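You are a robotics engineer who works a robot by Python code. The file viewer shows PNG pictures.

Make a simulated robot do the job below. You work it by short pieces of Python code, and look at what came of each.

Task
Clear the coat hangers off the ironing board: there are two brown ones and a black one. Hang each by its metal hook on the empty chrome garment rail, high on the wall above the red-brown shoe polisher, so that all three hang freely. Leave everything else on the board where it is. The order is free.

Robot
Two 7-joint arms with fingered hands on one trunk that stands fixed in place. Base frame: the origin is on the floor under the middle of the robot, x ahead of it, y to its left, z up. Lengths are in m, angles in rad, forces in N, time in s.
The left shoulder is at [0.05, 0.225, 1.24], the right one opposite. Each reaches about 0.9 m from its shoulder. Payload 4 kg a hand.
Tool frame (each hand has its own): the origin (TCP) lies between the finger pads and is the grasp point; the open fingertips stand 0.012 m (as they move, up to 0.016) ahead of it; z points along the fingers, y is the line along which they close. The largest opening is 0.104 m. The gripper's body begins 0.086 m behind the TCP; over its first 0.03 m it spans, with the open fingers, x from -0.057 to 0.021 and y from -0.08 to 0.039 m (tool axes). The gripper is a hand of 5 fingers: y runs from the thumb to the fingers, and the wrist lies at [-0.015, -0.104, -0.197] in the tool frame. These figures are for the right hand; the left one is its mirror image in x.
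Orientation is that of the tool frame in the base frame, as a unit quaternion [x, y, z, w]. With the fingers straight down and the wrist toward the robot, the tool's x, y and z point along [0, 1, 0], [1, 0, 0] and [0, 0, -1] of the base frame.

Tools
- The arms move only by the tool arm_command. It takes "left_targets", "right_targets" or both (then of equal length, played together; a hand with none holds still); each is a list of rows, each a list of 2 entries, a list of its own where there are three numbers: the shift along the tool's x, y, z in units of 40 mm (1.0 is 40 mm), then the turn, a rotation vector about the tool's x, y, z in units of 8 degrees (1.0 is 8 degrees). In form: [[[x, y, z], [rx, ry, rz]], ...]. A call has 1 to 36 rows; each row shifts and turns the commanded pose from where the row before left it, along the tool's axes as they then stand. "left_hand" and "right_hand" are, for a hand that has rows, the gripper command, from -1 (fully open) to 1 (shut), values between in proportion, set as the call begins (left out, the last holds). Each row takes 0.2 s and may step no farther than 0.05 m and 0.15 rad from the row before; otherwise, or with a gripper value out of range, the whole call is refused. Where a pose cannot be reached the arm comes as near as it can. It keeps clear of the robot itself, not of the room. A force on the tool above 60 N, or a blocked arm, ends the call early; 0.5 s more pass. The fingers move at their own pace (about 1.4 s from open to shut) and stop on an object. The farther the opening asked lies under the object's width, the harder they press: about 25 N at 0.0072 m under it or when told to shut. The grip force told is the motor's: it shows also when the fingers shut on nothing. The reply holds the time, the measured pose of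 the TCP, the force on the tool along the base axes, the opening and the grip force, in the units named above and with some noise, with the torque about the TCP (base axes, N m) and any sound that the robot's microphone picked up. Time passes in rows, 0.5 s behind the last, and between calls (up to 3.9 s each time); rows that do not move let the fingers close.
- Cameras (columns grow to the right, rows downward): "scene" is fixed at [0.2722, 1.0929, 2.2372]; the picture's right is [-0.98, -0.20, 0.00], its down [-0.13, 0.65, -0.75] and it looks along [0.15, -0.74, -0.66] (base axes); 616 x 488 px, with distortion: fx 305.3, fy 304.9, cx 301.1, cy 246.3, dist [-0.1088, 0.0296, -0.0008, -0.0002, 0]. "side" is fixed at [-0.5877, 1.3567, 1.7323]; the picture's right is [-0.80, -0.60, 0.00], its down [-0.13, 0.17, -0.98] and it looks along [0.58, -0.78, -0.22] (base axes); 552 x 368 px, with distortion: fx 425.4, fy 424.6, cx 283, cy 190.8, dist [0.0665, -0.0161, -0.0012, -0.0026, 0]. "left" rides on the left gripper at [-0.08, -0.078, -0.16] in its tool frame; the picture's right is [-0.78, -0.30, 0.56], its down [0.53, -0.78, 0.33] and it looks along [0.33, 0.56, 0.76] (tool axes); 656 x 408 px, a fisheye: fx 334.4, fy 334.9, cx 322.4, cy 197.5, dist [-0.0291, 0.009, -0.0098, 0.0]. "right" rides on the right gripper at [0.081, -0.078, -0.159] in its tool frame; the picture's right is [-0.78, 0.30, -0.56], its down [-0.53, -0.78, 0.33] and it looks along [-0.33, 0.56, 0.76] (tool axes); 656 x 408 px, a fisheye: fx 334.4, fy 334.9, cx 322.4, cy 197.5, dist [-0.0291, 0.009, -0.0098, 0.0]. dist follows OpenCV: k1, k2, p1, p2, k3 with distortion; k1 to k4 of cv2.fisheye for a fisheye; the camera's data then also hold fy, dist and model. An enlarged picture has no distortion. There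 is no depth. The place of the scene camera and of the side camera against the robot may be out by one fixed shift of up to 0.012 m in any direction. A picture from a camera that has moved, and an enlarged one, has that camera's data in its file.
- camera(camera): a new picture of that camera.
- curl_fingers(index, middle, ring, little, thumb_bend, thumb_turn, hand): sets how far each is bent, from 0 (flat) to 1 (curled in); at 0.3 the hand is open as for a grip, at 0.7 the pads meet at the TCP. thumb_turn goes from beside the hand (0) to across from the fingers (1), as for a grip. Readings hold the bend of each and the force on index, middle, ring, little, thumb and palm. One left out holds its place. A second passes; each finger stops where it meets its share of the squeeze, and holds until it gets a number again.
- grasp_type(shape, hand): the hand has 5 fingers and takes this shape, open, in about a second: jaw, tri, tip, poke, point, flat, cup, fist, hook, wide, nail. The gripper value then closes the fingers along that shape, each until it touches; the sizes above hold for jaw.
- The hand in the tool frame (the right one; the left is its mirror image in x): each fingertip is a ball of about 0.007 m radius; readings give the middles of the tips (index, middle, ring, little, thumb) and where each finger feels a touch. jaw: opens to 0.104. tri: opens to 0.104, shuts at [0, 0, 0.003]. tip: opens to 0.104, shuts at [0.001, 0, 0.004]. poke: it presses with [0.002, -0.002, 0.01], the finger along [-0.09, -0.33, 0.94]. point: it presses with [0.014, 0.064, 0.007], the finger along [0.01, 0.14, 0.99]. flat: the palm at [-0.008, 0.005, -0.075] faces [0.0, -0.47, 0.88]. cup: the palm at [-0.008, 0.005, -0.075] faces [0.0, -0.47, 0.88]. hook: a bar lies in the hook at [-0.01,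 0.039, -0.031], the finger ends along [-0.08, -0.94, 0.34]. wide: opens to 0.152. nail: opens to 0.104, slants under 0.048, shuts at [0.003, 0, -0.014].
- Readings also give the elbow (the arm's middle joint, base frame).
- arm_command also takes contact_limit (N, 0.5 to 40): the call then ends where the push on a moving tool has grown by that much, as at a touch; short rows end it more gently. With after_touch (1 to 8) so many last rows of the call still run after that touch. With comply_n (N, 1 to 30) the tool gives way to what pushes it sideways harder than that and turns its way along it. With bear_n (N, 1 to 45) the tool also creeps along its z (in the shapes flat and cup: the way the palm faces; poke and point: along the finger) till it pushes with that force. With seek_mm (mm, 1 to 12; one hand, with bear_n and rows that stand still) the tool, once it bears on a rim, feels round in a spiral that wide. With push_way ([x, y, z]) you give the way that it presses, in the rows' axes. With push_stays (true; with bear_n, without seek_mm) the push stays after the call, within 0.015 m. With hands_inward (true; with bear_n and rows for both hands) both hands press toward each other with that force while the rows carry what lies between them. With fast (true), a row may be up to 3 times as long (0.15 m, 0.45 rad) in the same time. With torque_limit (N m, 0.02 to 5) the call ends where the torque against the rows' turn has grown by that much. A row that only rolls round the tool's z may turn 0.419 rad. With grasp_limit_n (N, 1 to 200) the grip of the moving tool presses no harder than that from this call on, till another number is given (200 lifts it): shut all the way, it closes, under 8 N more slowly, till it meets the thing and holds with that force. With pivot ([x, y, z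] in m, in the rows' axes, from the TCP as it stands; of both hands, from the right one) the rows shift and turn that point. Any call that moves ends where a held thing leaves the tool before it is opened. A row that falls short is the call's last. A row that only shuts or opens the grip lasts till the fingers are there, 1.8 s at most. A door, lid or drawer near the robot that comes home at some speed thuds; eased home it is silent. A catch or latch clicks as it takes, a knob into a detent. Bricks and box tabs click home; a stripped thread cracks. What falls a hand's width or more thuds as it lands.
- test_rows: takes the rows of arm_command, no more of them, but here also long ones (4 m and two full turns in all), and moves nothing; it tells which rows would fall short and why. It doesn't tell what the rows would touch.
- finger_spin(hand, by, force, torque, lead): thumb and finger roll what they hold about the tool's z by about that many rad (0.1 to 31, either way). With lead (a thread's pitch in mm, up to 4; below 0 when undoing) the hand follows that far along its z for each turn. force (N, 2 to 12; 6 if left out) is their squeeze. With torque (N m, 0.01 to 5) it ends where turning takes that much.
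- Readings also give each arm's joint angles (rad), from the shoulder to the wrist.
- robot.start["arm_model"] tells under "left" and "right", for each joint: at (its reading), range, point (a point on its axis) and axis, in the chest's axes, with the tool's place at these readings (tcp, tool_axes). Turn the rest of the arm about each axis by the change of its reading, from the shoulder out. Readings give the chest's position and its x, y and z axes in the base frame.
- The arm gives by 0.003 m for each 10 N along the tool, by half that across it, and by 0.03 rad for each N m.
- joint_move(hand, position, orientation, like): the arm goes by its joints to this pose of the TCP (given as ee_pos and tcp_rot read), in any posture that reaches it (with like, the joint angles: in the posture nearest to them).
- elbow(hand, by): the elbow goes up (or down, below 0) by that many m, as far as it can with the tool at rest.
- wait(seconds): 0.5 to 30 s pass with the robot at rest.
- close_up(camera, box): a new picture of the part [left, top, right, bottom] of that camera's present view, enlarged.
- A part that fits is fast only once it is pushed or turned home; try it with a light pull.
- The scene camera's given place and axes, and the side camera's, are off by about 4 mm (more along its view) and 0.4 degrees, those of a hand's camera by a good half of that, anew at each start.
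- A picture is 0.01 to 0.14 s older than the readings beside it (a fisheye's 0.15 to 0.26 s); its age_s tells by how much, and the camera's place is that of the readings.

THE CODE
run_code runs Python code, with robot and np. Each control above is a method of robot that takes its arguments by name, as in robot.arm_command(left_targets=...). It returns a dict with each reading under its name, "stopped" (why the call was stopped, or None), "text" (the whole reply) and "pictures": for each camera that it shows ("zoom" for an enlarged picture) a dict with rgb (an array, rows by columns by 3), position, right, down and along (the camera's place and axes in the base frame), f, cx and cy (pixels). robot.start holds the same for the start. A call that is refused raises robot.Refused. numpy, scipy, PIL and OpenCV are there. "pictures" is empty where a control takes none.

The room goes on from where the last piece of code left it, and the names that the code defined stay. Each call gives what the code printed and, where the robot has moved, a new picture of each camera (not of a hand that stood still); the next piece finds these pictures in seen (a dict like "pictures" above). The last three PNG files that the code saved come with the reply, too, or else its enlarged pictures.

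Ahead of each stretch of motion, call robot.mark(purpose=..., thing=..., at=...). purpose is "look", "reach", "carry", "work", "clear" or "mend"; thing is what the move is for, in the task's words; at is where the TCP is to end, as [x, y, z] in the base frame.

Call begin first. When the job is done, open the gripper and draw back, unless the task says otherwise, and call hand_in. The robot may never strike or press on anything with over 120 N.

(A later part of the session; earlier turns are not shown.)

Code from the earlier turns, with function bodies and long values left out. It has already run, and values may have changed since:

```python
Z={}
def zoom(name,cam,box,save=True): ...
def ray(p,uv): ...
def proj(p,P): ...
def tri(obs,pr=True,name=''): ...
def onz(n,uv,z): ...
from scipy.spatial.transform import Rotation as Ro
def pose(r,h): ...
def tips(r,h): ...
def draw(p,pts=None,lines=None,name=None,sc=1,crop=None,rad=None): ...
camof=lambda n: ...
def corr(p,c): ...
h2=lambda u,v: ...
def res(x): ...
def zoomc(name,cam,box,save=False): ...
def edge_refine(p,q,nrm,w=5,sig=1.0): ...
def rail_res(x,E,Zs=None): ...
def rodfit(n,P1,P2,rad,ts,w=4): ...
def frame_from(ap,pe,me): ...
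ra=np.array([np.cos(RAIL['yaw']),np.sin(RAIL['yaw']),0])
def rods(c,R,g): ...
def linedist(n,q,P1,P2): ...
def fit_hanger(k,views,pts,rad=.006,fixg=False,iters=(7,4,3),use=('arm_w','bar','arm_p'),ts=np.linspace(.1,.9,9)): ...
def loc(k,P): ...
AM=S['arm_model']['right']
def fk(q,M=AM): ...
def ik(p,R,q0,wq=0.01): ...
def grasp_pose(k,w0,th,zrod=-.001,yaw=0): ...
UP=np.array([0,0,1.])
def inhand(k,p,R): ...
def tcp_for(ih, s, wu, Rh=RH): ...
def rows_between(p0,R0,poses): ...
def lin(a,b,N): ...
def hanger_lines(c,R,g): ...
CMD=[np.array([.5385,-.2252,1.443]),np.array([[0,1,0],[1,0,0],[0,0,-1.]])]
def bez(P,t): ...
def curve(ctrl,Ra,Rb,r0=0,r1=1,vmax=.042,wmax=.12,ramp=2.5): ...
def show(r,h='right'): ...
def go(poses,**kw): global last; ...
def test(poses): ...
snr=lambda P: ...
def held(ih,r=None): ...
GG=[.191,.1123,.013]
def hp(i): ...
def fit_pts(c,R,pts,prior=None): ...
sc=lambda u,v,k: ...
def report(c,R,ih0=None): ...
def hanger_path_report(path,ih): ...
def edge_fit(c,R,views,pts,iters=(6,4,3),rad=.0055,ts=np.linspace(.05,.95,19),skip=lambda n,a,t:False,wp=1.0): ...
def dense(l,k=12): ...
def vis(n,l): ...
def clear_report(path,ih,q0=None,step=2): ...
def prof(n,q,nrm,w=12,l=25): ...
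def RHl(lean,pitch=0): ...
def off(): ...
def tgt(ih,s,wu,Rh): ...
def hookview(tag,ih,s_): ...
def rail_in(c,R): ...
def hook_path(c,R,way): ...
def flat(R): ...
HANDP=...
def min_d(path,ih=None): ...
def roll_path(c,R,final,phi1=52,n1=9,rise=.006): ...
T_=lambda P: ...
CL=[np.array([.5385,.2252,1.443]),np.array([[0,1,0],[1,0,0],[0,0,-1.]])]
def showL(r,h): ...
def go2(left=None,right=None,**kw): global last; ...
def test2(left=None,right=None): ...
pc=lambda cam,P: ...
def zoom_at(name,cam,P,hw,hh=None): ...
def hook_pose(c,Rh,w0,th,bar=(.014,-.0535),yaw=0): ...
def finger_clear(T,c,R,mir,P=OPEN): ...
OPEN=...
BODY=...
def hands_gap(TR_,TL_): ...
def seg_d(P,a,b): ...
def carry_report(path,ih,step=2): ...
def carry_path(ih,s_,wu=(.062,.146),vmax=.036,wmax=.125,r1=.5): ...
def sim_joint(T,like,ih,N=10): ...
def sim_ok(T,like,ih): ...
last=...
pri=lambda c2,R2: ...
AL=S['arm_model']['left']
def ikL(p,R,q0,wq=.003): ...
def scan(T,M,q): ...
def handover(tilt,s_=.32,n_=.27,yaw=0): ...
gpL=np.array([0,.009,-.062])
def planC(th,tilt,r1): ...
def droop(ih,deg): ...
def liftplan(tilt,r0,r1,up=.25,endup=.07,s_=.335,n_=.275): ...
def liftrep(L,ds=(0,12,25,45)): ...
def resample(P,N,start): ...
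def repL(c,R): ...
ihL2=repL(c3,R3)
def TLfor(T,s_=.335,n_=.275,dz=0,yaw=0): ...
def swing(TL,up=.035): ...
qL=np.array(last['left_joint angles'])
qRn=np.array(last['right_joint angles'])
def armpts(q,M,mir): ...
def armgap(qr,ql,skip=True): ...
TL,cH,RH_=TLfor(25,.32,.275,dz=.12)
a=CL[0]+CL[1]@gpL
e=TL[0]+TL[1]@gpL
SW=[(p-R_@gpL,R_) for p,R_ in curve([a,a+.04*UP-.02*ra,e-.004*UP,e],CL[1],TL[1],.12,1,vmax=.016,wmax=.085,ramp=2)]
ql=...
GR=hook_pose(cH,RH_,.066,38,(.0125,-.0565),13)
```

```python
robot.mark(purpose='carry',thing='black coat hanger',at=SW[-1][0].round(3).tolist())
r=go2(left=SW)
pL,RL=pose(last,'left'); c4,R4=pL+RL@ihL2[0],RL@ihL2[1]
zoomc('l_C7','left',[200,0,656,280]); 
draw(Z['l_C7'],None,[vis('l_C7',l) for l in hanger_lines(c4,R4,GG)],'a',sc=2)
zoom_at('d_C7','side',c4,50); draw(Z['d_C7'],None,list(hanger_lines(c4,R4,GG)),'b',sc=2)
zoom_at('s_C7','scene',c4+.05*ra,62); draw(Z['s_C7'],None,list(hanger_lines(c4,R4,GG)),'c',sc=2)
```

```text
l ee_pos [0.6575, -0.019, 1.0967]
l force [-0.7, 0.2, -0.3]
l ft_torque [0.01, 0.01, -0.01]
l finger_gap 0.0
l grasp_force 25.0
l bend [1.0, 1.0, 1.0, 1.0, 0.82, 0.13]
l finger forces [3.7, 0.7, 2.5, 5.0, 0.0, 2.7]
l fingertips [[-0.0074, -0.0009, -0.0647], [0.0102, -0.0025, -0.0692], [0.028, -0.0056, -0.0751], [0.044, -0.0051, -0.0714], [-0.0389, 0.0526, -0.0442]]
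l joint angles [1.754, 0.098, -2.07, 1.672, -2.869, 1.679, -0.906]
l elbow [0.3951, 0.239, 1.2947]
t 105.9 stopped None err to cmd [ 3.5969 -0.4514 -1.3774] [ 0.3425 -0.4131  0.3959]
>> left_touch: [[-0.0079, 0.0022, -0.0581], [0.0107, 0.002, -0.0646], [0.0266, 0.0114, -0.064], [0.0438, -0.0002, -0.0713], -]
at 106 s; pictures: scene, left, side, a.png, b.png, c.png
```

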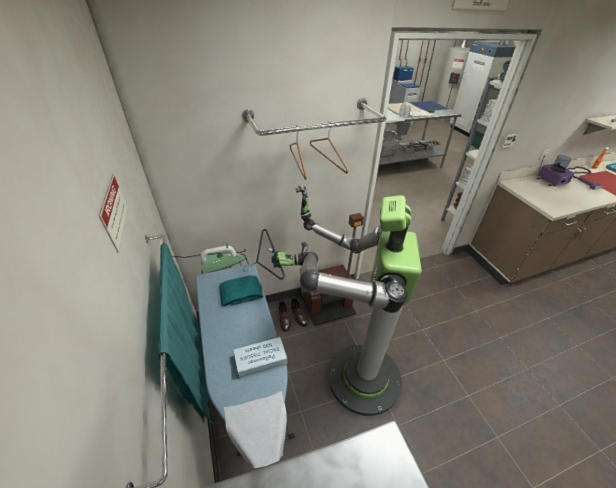

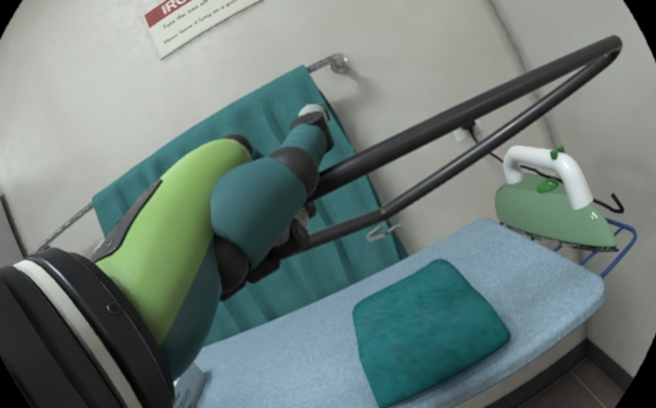

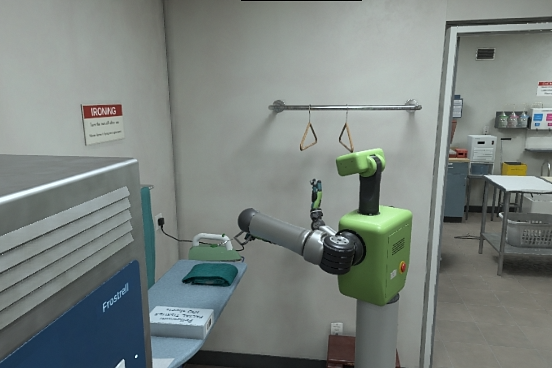

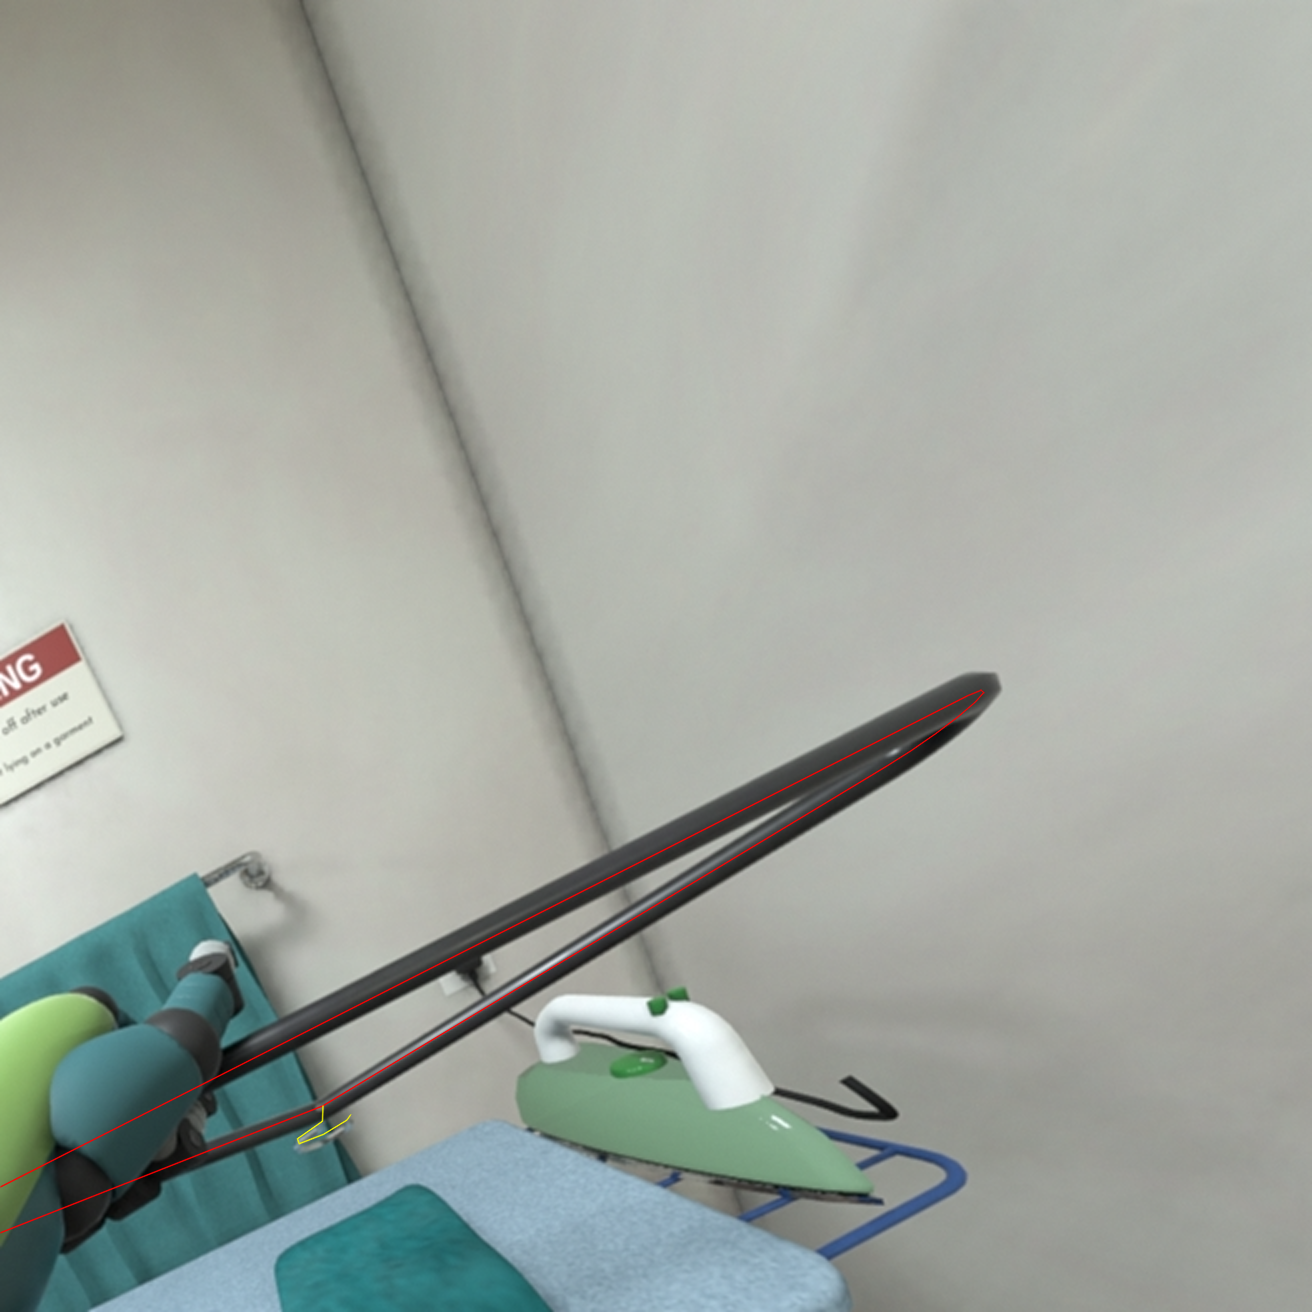

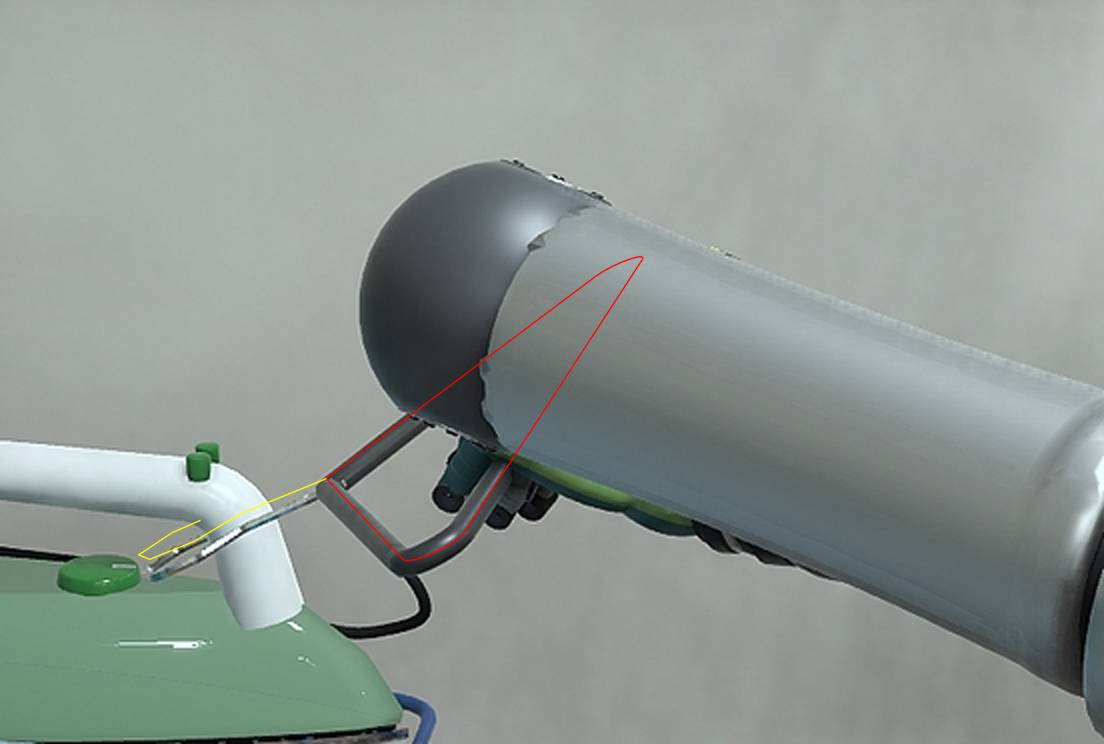

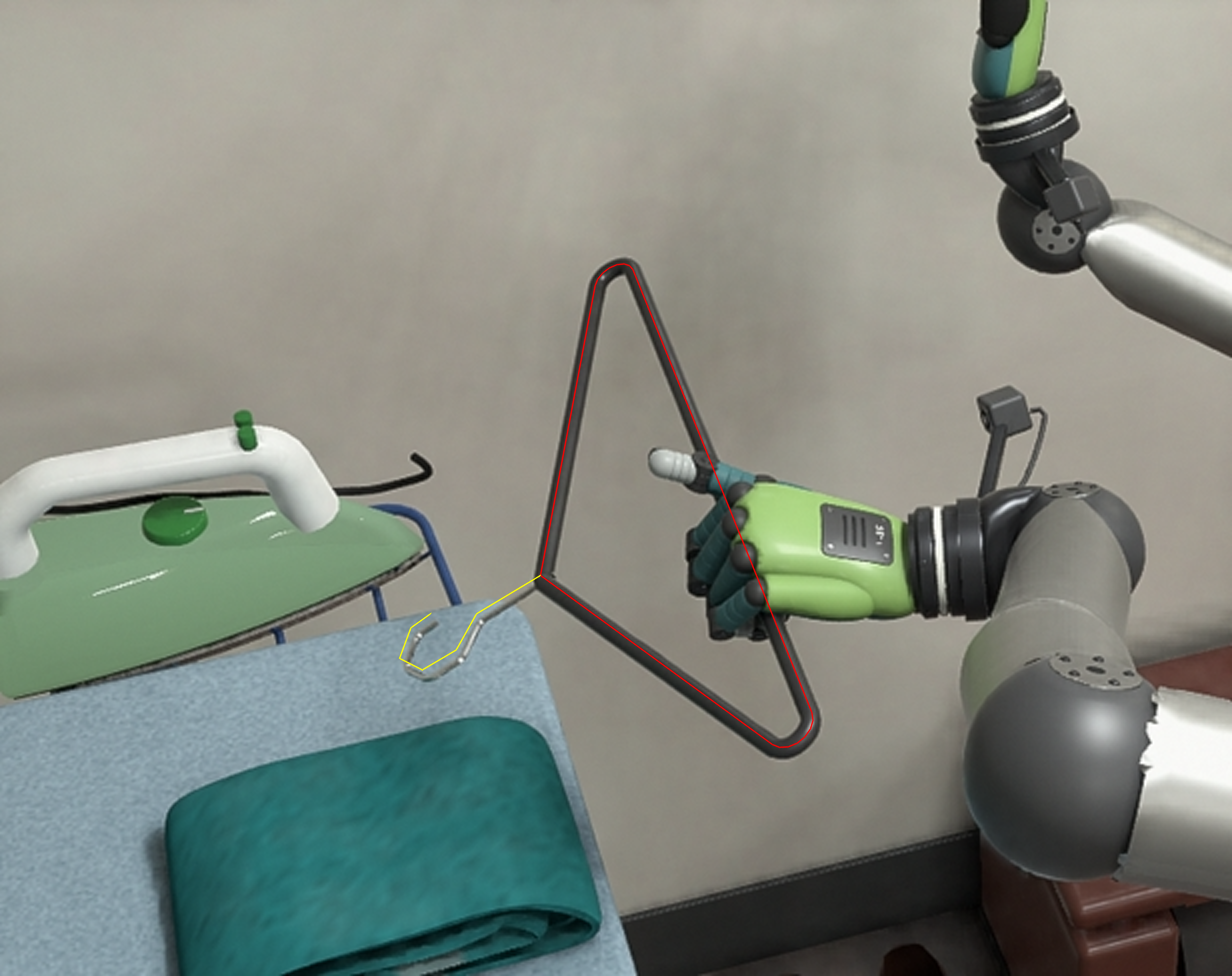

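```python
pts=[('s_C7',h2(*uv),i) for uv,i in [((543,580),0),((482,622),1),((461,660),2),((429,678),3),((409,668),4),((418,637),5),((436,625),6),((620,266),'m'),((797,745),'p')]]
pts+=[('l_C7',h2(*uv),i) for uv,i in [((322,1114),0),((980,688),'m')]]
pts+=[('d_C7',h2(*uv),i) for uv,i in [((326,488),0),((150,574),4)]]
c5,R5=fit_pts(c4,R4,pts)
c5,R5=edge_fit(c5,R5,['s_C7','l_C7'],pts)
ihL3=repL(c5,R5)
draw(Z['s_C7'],None,list(hanger_lines(c5,R5,GG)),'c',sc=2)
GR=hook_pose(c5,R5,.066,38,(.0125,-.0565),13)
TLn=pose(last,'left'); ql=np.array(last['left_joint angles'])
print(hands_gap(GR,TLn),finger_clear(GR,c5,R5,1))
w_,u_,n_=R5.T
W=(GR[0]+.075*n_-.012*u_+.012*w_,GR[1])
q1,e=ik(*W,np.array([.95,.4,-.45,1.5,.95,-1.35,0]),.004); print(q1.round(2),e)
b,h=hanger_lines(c5,R5,GG); HC=np.r_[dense(b),dense(h)]
for t in np.linspace(0,1,13):
    q=qRn+(q1-qRn)*t; p,R,J,_=fk(q); P=p+np.r_[HANDP,OPEN]@R.T; Q=snr(P)
    d=W[0]-CMD[0]; tt=np.clip((p-CMD[0])@d/(d@d),0,1)
    print(round(t,2),snr(p)[0].round(3),'off',np.linalg.norm(p-CMD[0]-tt*d).round(3),'wrist',snr(J[5])[0].round(2),'elb',snr(J[3])[0].round(2),'hung',min_d([(p,R)])[0],'C',np.linalg.norm(P[:,None]-HC[None],axis=2).min().round(3),'left',armgap(q,ql,False))
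```

```text
pt rms 0.85
edges 207 med 0.41
bar middle snr [[0.324  0.2759 1.1427]] axes [[0.004, -1.0, -0.007], [0.892, 0.007, -0.452], [0.452, -0.005, 0.892]] T 26.9 th 75.3 bar at x=0 [ 0.      0.0097 -0.0617] w -0.0601 w axis [-0.95   0.045  0.31 ] hook [[0.5056 0.2773 1.0507]]
(0.016, 0, 0) [31. 24. 23. 24. 25.  9.  7. 11. 32. 16.  9. 12. 24. 10. 13.]
[ 1.15  0.34 -0.43  1.33  0.99 -1.45  0.05] 7.6068967842618435e-06
0.0 [ 0.125 -0.024  1.287] off 0.001 wrist [0.05 0.06 1.09] elb [-0.22  0.21  0.97] hung 0.184 C 0.24 left (0.158, 28, 28)
0.08 [ 0.177 -0.019  1.285] off 0.037 wrist [0.07 0.06 1.11] elb [-0.2   0.21  0.98] hung 0.184 C 0.201 left (0.146, 28, 28)
0.17 [ 0.226 -0.008  1.279] off 0.066 wrist [0.08 0.07 1.12] elb [-0.18  0.21  0.99] hung 0.196 C 0.164 left (0.135, 28, 28)
0.25 [0.27  0.009 1.271] off 0.089 wrist [0.1  0.07 1.14] elb [-0.17  0.2   1.  ] hung 0.219 C 0.13 left (0.126, 28, 28)
0.33 [0.309 0.03  1.26 ] off 0.103 wrist [0.12 0.08 1.16] elb [-0.15  0.2   1.01] hung 0.236 C 0.102 left (0.12, 28, 28)
0.42 [0.34  0.055 1.247] off 0.11 wrist [0.13 0.09 1.18] elb [-0.14  0.2   1.02] hung 0.258 C 0.083 left (0.115, 28, 28)
0.5 [0.365 0.081 1.232] off 0.109 wrist [0.14 0.09 1.2 ] elb [-0.12  0.19  1.03] hung 0.254 C 0.075 left (0.112, 28, 28)
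0.58 [0.381 0.108 1.217] off 0.102 wrist [0.16 0.1  1.22] elb [-0.11  0.19  1.04] hung 0.248 C 0.069 left (0.112, 28, 28)
0.67 [0.389 0.134 1.201] off 0.089 wrist [0.17 0.11 1.24] elb [-0.1   0.19  1.06] hung 0.242 C 0.061 left (0.113, 28, 28)
0.75 [0.389 0.158 1.187] off 0.071 wrist [0.18 0.12 1.26] elb [-0.08  0.19  1.07] hung 0.237 C 0.053 left (0.112, 20, 28)
0.83 [0.381 0.18  1.174] off 0.049 wrist [0.19 0.13 1.28] elb [-0.07  0.19  1.09] hung 0.227 C 0.038 left (0.1, 26, 24)
0.92 [0.367 0.197 1.164] off 0.025 wrist [0.2  0.14 1.3 ] elb [-0.06  0.19  1.1 ] hung 0.209 C 0.023 left (0.078, 25, 24)
1.0 [0.346 0.211 1.158] off 0.0 wrist [0.21 0.15 1.32] elb [-0.05  0.19  1.12] hung 0.192 C 0.015 left (0.054, 24, 24)
at 106 s; pictures: c.png
```

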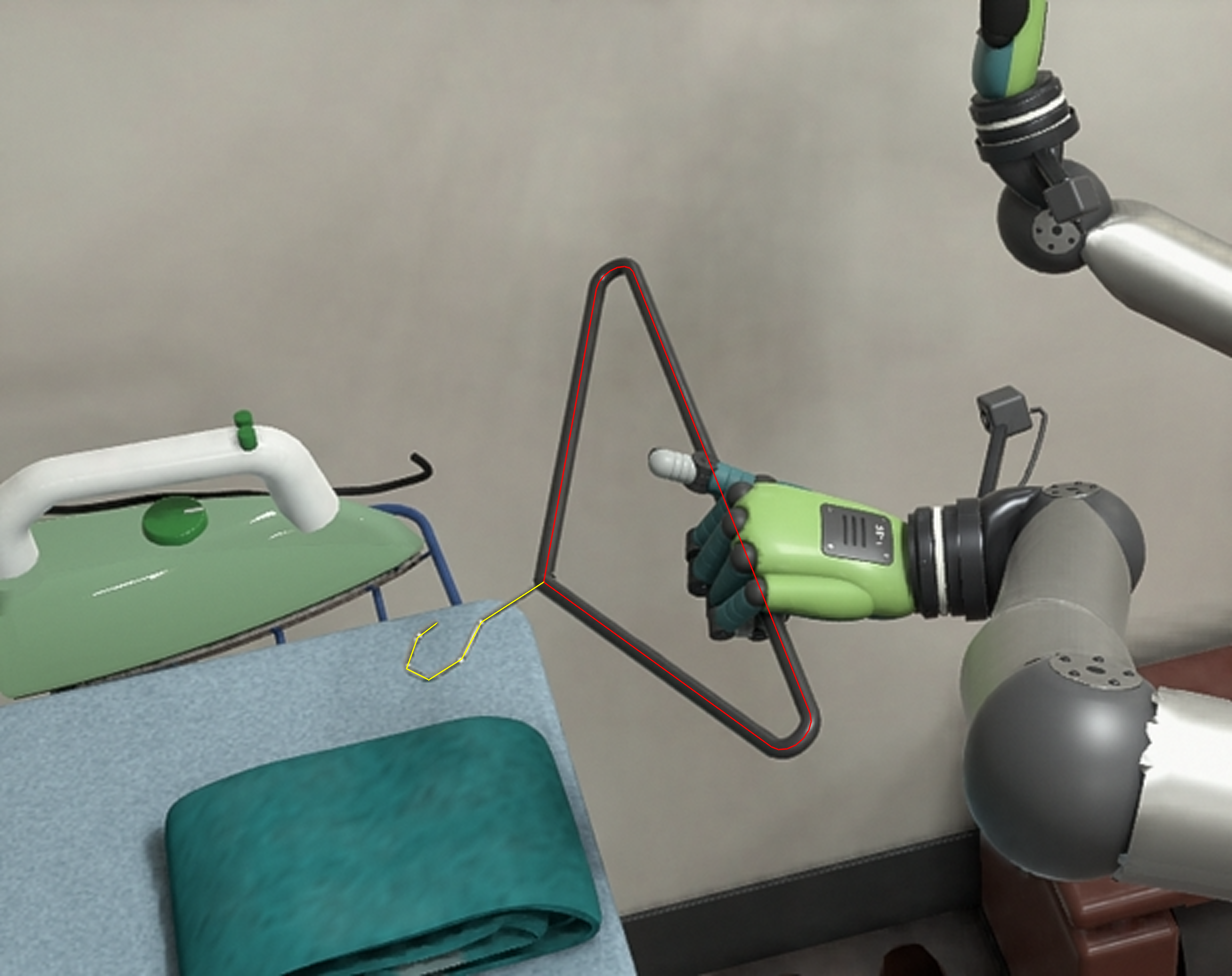

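```python
dm=[]
for t in np.linspace(.5,1,11):
    p,R,J,_=fk(qRn+(q1-qRn)*t); P=p+OPEN@R.T; dm.append(np.linalg.norm(P[:,None]-HC[None],axis=2).min().round(3))
print(dm)
if min(dm)>.035:
    robot.mark(purpose='reach',thing='black coat hanger',at=GR[0].round(3).tolist())
    try:
        last=robot.joint_move(hand='right',position=W[0].tolist(),orientation=Ro.from_matrix(W[1]).as_quat().tolist(),like=q1.tolist())
        CMD[0],CMD[1]=W; showL(last,'right')
    except robot.Refused as ex: print('refused',ex)
    zoomc('l_C8','left',[200,0,656,280]); zoomc('r_C8','right',[0,0,456,280])
    draw(Z['l_C8'],tips(last,'right'),[vis('l_C8',l) for l in hanger_lines(c5,R5,GG)],'a',sc=2,rad=.007)
    draw(Z['r_C8'],tips(last,'right'),[vis('r_C8',l) for l in hanger_lines(c5,R5,GG)],'b',sc=2,rad=.007)
    zoom_at('s_C8','scene',c5+.03*ra,50); draw(Z['s_C8'],tips(last,'right'),list(hanger_lines(c5,R5,GG)),'c',sc=2,rad=.007)
```

```text
[np.float64(0.114), np.float64(0.105), np.float64(0.099), np.float64(0.094), np.float64(0.091), np.float64(0.086), np.float64(0.081), np.float64(0.075), np.float64(0.069), np.float64(0.064), np.float64(0.057)]
r ee_pos [0.6959, -0.1207, 1.1575]
r force [-0.1, -0.1, -0.8]
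r ft_torque [-0.01, -0.01, 0.01]
r finger_gap 0.0398
r grasp_force 0.1
r bend [0.59, 0.53, 0.58, 0.67, 0.73, 0.13]
r finger forces [0.0, 0.0, 0.0, 0.0, 0.0, 0.0]
r fingertips [[0.0078, 0.0327, -0.0165], [-0.0102, 0.037, -0.0107], [-0.0277, 0.0307, -0.0159], [-0.0472, 0.0219, -0.0307], [0.0499, 0.0483, -0.0413]]
r joint angles [1.246, 0.482, -0.705, 1.323, 1.199, -1.286, 0.129]
r elbow [0.3563, -0.3752, 1.1551]
t 109.2 stopped None err to cmd [-0.0894 -0.4128 -0.6508] [-0.0098  0.1778  0.0165]
>> left_touch: [[-0.0063, 0.002, -0.058], [0.0108, 0.0019, -0.0645], [0.0269, 0.0112, -0.0641], [0.0442, 0.0, -0.0716], -]
at 109 s; pictures: scene, right, side, a.png, b.png, c.png
```

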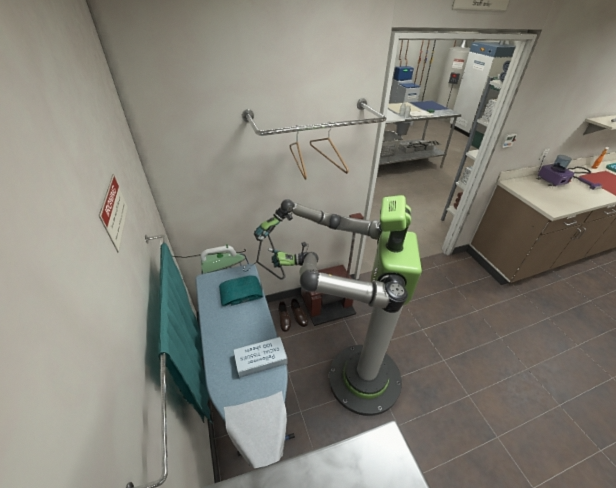

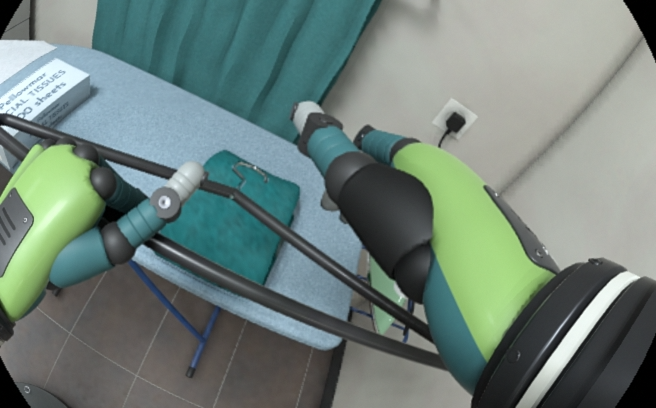

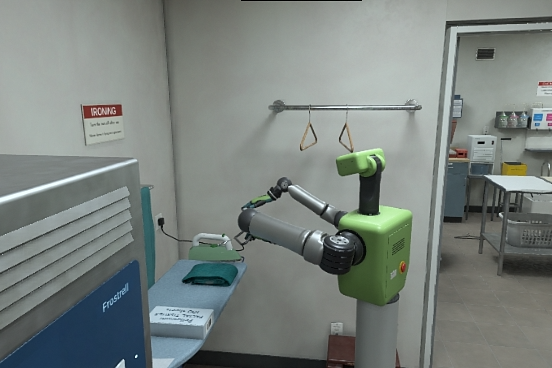

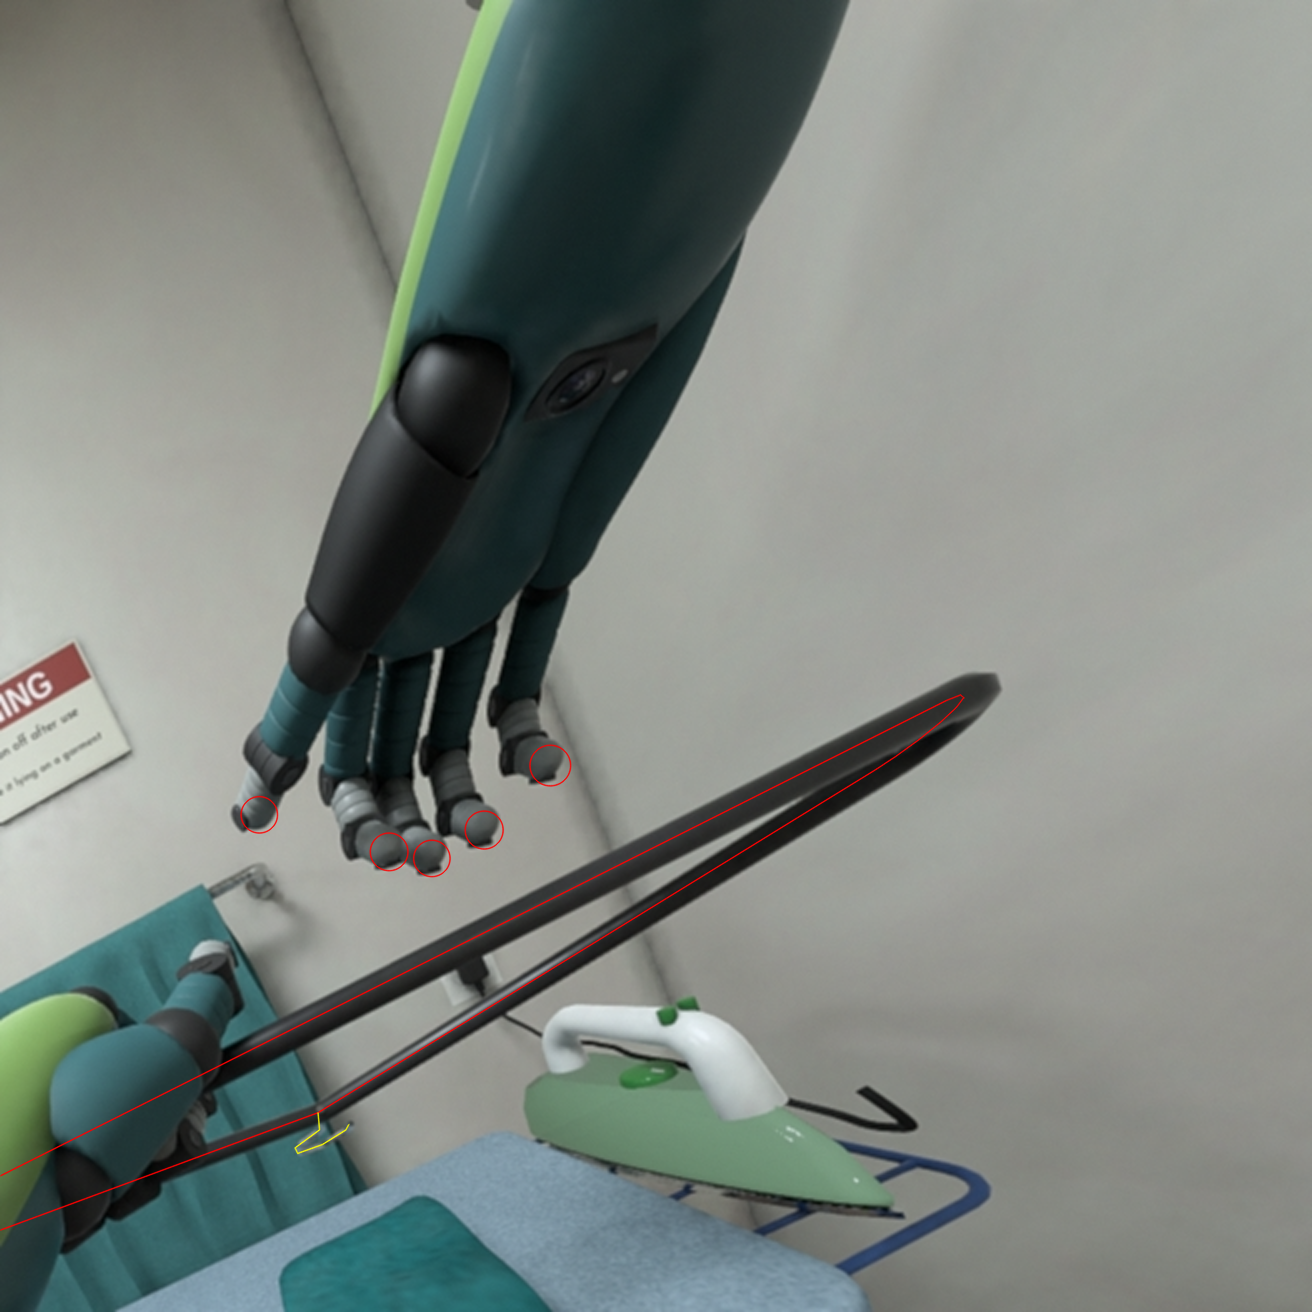

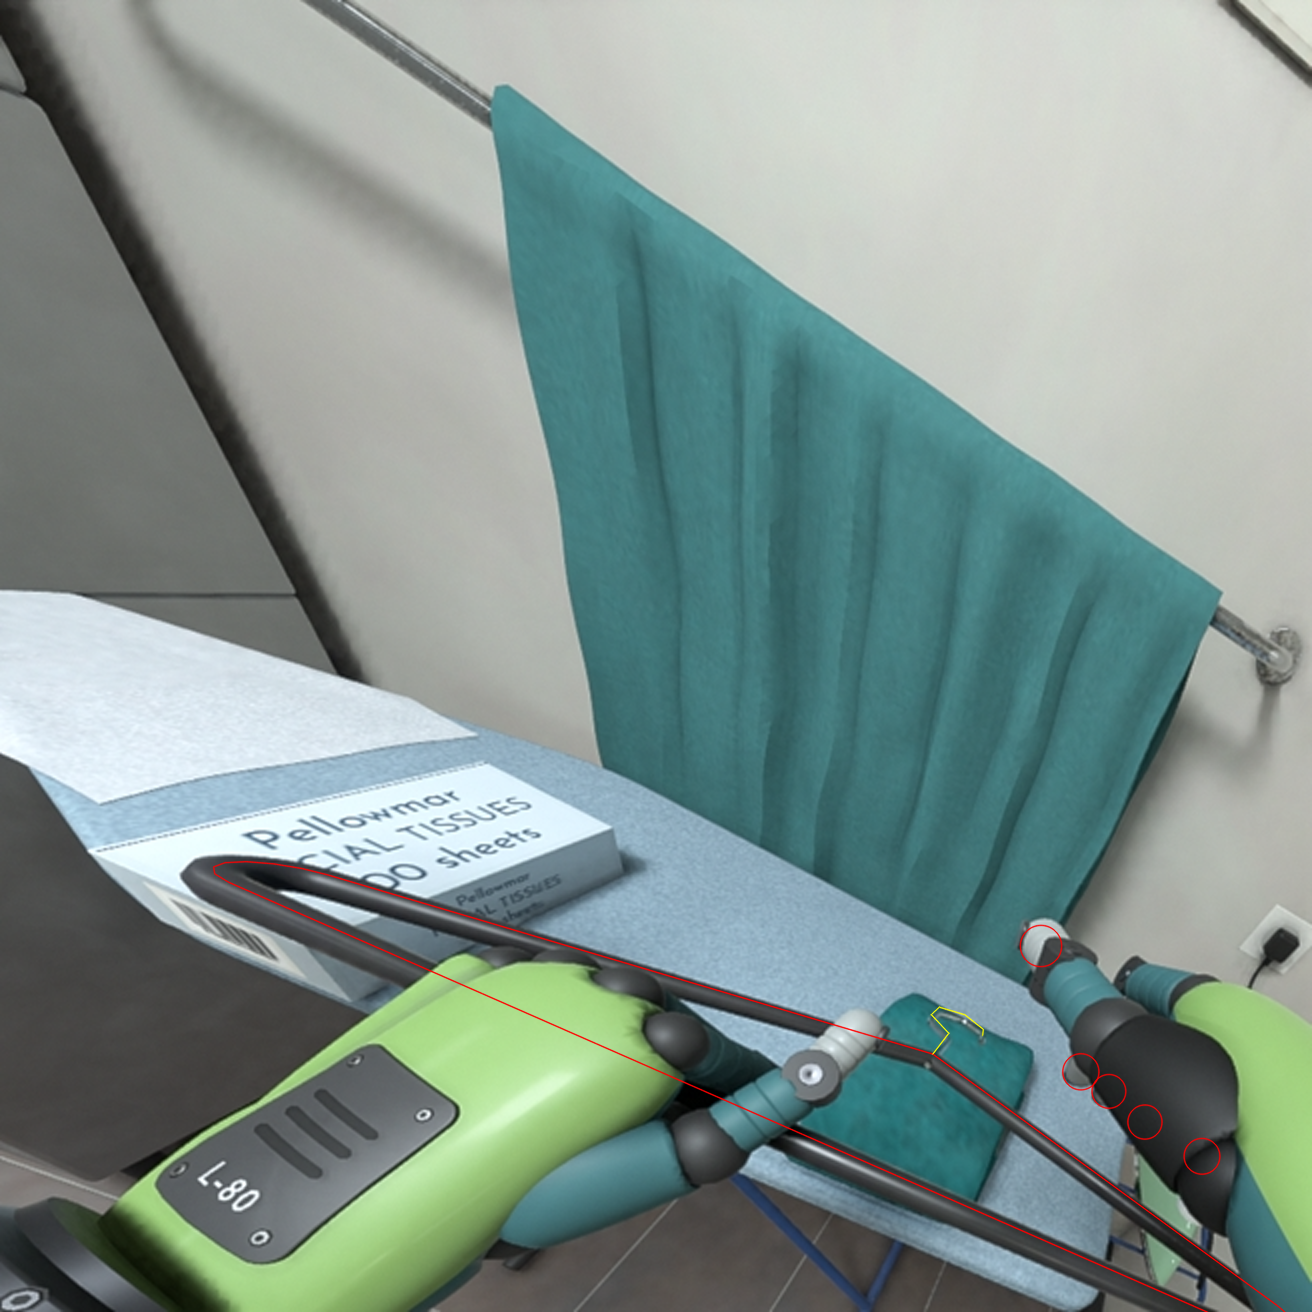

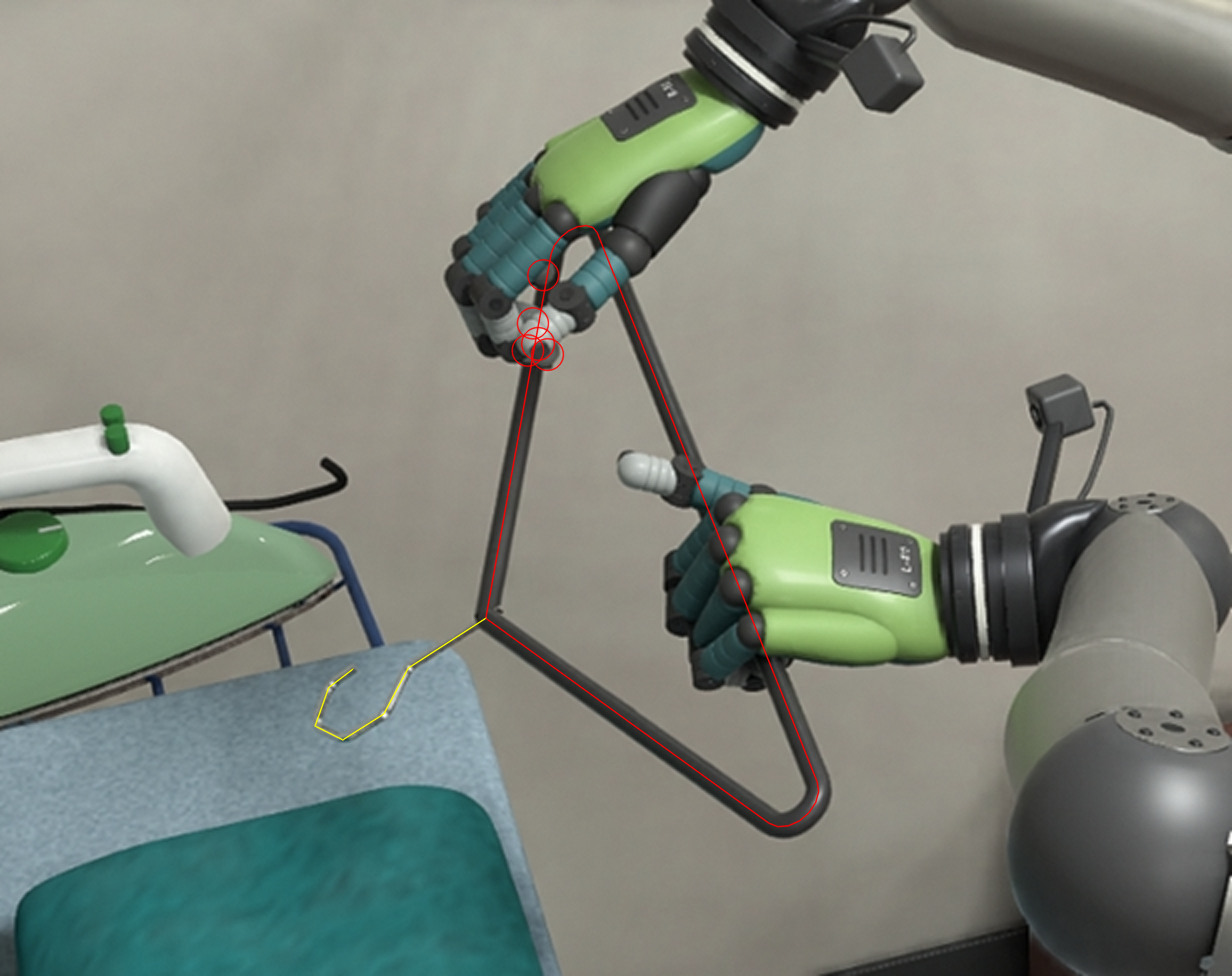

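```python
pts=[('s_C8',h2(*uv),i) for uv,i in [((486,618),0),((409,668),1),((385,715),2),((343,739),3),((317,724),4),((331,686),5),((353,669),6),((800,820),'p')]]
pts+=[('r_C8',h2(*uv),i) for uv,i in [((930,1058),0),((207,870),'p')]]
c6,R6=fit_pts(c5,R5,pts,prior=lambda c,R:np.r_[(c-c5)*200,Ro.from_matrix(R5.T@R).as_rotvec()*50])
def skipf(n,a,t):
    return False
c6,R6=edge_fit(c6,R6,['s_C8','l_C8','r_C8'],pts)
print((c6-c5)@R5,np.degrees(Ro.from_matrix(R5.T@R6).as_rotvec()))
ihL4=repL(c6,R6)
draw(Z['r_C8'],None,[vis('r_C8',l) for l in hanger_lines(c6,R6,GG)],'b',sc=2)
GR=hook_pose(c6,R6,.066,38,(.0108,-.0573),14.5)
w_,u_,n_=R6.T; TLn=pose(last,'left')
AP=curve([CMD[0],GR[0]+.035*n_-.001*u_,GR[0]],CMD[1],GR[1],0,.6,vmax=.012,ramp=1.5)
for T in AP: print(((T[0]-GR[0])@R6).round(3),hands_gap(T,TLn),finger_clear(T,c6,R6,1))
test2(right=AP)
```

```text
pt rms 0.61
edges 314 med 0.76
[ 0.0005 -0.0008 -0.0025] [ 0.3698 -0.3117 -0.1   ]
bar middle snr [[0.3221 0.2754 1.1409]] axes [[0.005, -1.0, -0.002], [0.895, 0.005, -0.447], [0.447, 0.001, 0.895]] T 26.5 th 74.9 bar at x=0 [ 0.      0.0073 -0.0615] w -0.0603 w axis [-0.951  0.049  0.306] hook [[0.5043 0.2764 1.05  ]]
[ 0.012 -0.012  0.073] (0.051, 0, 0) [52. 49. 46. 43. 69. 58. 54. 54. 91. 82. 76. 72. 85. 81. 82.]
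[ 0.009 -0.009  0.064] (0.042, 0, 0) [45. 41. 37. 36. 62. 49. 45. 45. 83. 72. 66. 63. 77. 71. 72.]
[ 0.007 -0.007  0.054] (0.034, 0, 0) [39. 33. 29. 30. 53. 40. 35. 35. 75. 63. 56. 54. 68. 62. 62.]
[ 0.005 -0.005  0.044] (0.026, 0, 0) [34. 26. 22. 24. 45. 30. 26. 26. 66. 53. 46. 44. 59. 52. 52.]
[ 0.003 -0.003  0.034] (0.019, 0, 0) [30. 20. 16. 18. 38. 22. 17. 18. 57. 44. 37. 34. 51. 43. 42.]
[ 0.001 -0.002  0.024] (0.014, 0, 0) [28. 17. 14. 16. 31. 14.  9. 10. 48. 34. 27. 25. 43. 33. 33.]
[ 0.    -0.001  0.014] (0.013, 0, 0) [29. 17. 15. 17. 26.  8.  3.  7. 40. 25. 18. 17. 35. 24. 23.]
[ 0.    -0.     0.003] (0.015, 0, 0) [31. 21. 20. 21. 24.  7.  4.  8. 33. 18. 10. 11. 28. 15. 15.]
[0. 0. 0.] (0.016, 0, 0) [32. 23. 22. 23. 24.  8.  6. 10. 31. 15.  8. 10. 26. 12. 12.]
9 ['every row is in reach']
at 109 s; pictures: scene, side, b.png
```

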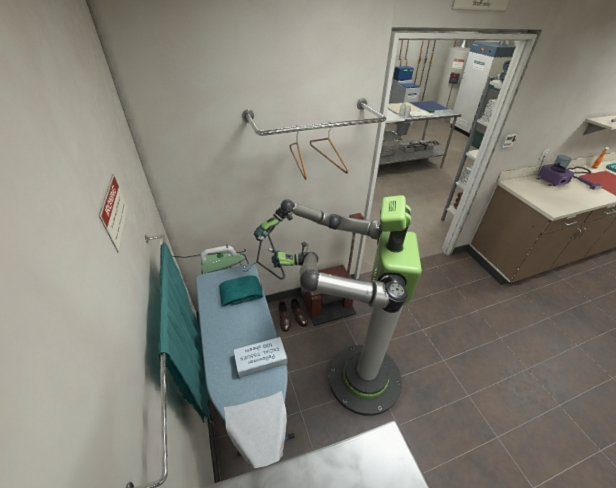

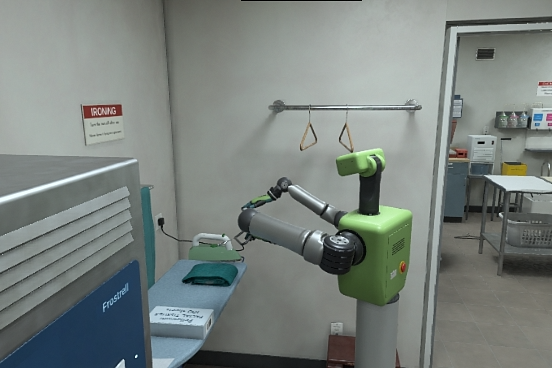

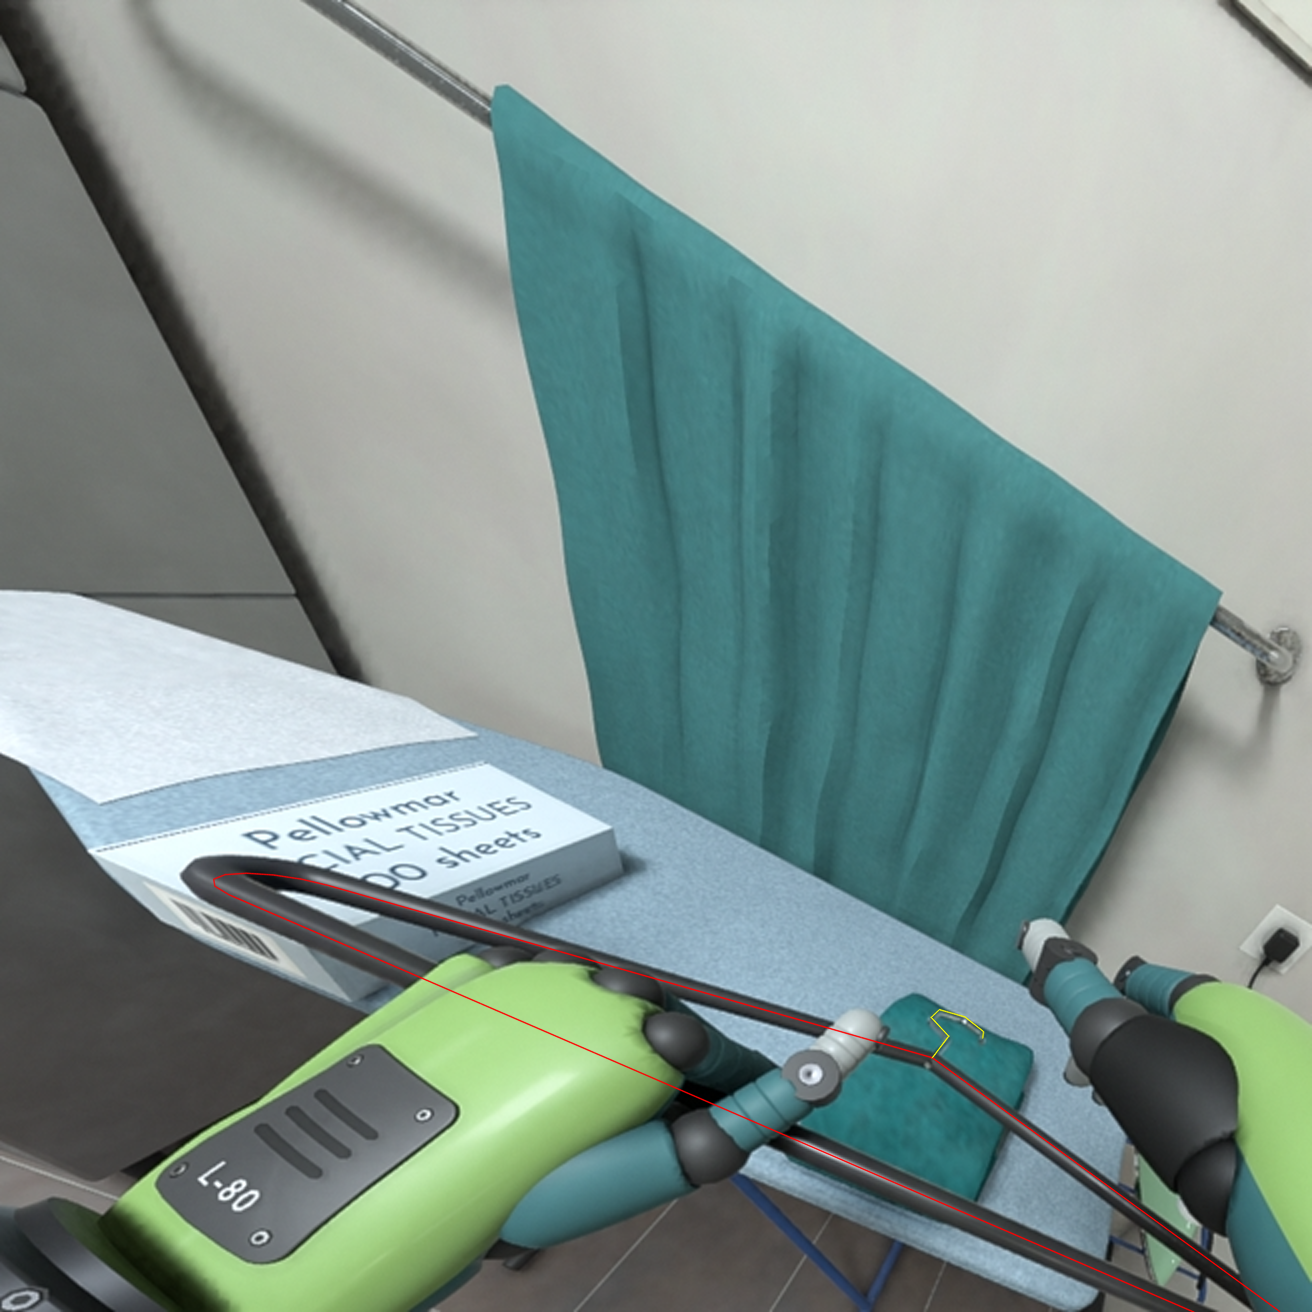

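```python
AP=curve([CMD[0],GR[0]+.035*n_-.013*u_+.003*w_,GR[0]+.012*n_-.008*u_,GR[0]],CMD[1],GR[1],0,.6,vmax=.012,ramp=1.5)
fc=[finger_clear(T,c6,R6,1).min() for T in AP]; print(fc,[hands_gap(T,TLn)[0] for T in AP])
t=robot.test_rows(right_targets=rows_between(CMD[0],CMD[1],AP))['text']
if min(fc)>=5 and 'every row is in reach' in t:
    robot.mark(purpose='reach',thing='black coat hanger',at=GR[0].round(3).tolist())
    r=go2(right=AP,contact_limit=3); showL(last,'left')
    zoomc('l_C9','left',[200,0,656,280]); zoomc('r_C9','right',[0,0,456,280])
    draw(Z['l_C9'],tips(last,'right'),[vis('l_C9',l) for l in hanger_lines(c6,R6,GG)],'a',sc=2,rad=.007)
    draw(Z['r_C9'],tips(last,'right'),[vis('r_C9',l) for l in hanger_lines(c6,R6,GG)],'b',sc=2,rad=.007)
    zoom_at('s_C9','scene',c5+.03*ra,50); draw(Z['s_C9'],tips(last,'right'),list(hanger_lines(c6,R6,GG)),'c',sc=2,rad=.007)
```

```text
[np.float64(43.0), np.float64(34.0), np.float64(26.0), np.float64(19.0), np.float64(15.0), np.float64(13.0), np.float64(8.0), np.float64(6.0), np.float64(6.0)] [0.051, 0.041, 0.032, 0.024, 0.016, 0.011, 0.01, 0.014, 0.016]
r ee_pos [0.6701, -0.1183, 1.0845]
r force [-0.5, -0.2, -0.4]
r ft_torque [-0.01, 0.0, 0.01]
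r finger_gap 0.0398
r grasp_force 0.1
r bend [0.59, 0.53, 0.58, 0.67, 0.73, 0.13]
r finger forces [0.0, 0.0, 0.0, 0.0, 0.0, 0.0]
r fingertips [[0.0078, 0.0327, -0.0165], [-0.0102, 0.037, -0.0107], [-0.0277, 0.0307, -0.0159], [-0.0472, 0.0219, -0.0307], [0.0499, 0.0483, -0.0413]]
r joint angles [1.059, 0.546, -0.698, 1.477, 1.168, -1.185, 0.154]
r elbow [0.3247, -0.3972, 1.1052]
t 113.0 stopped None err to cmd [0.633  1.5278 0.234 ] [-0.2049 -0.0104  0.0089]
>> left_touch: [[-0.0073, 0.0012, -0.0581], [0.0111, 0.002, -0.0638], [0.0277, 0.0119, -0.064], [0.0443, 0.0003, -0.0717], -]
l ee_pos [0.6573, -0.0195, 1.0964]
l force [0.4, 0.3, -1.1]
l ft_torque [0.01, -0.01, 0.02]
l finger_gap 0.0
l grasp_force 24.7
l bend [1.0, 1.0, 1.0, 1.0, 0.82, 0.13]
l finger forces [3.8, 0.7, 2.6, 5.0, 0.1, 2.6]
l fingertips [[-0.0074, -0.0009, -0.0647], [0.0102, -0.0025, -0.0692], [0.028, -0.0056, -0.0751], [0.044, -0.0051, -0.0714], [-0.0389, 0.0526, -0.0442]]
l joint angles [1.752, 0.096, -2.07, 1.672, -2.869, 1.679, -0.906]
l elbow [0.3969, 0.2405, 1.2933]
t 113.0 stopped None err to cmd [ 3.3969 -0.9514 -1.6774] [ 0.3102 -0.3764  0.4567]
>> left_touch: [[-0.0073, 0.0012, -0.0581], [0.0111, 0.002, -0.0638], [0.0277, 0.0119, -0.064], [0.0443, 0.0003, -0.0717], -]
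at 113 s; pictures: scene, right, side, a.png, b.png, c.png
```

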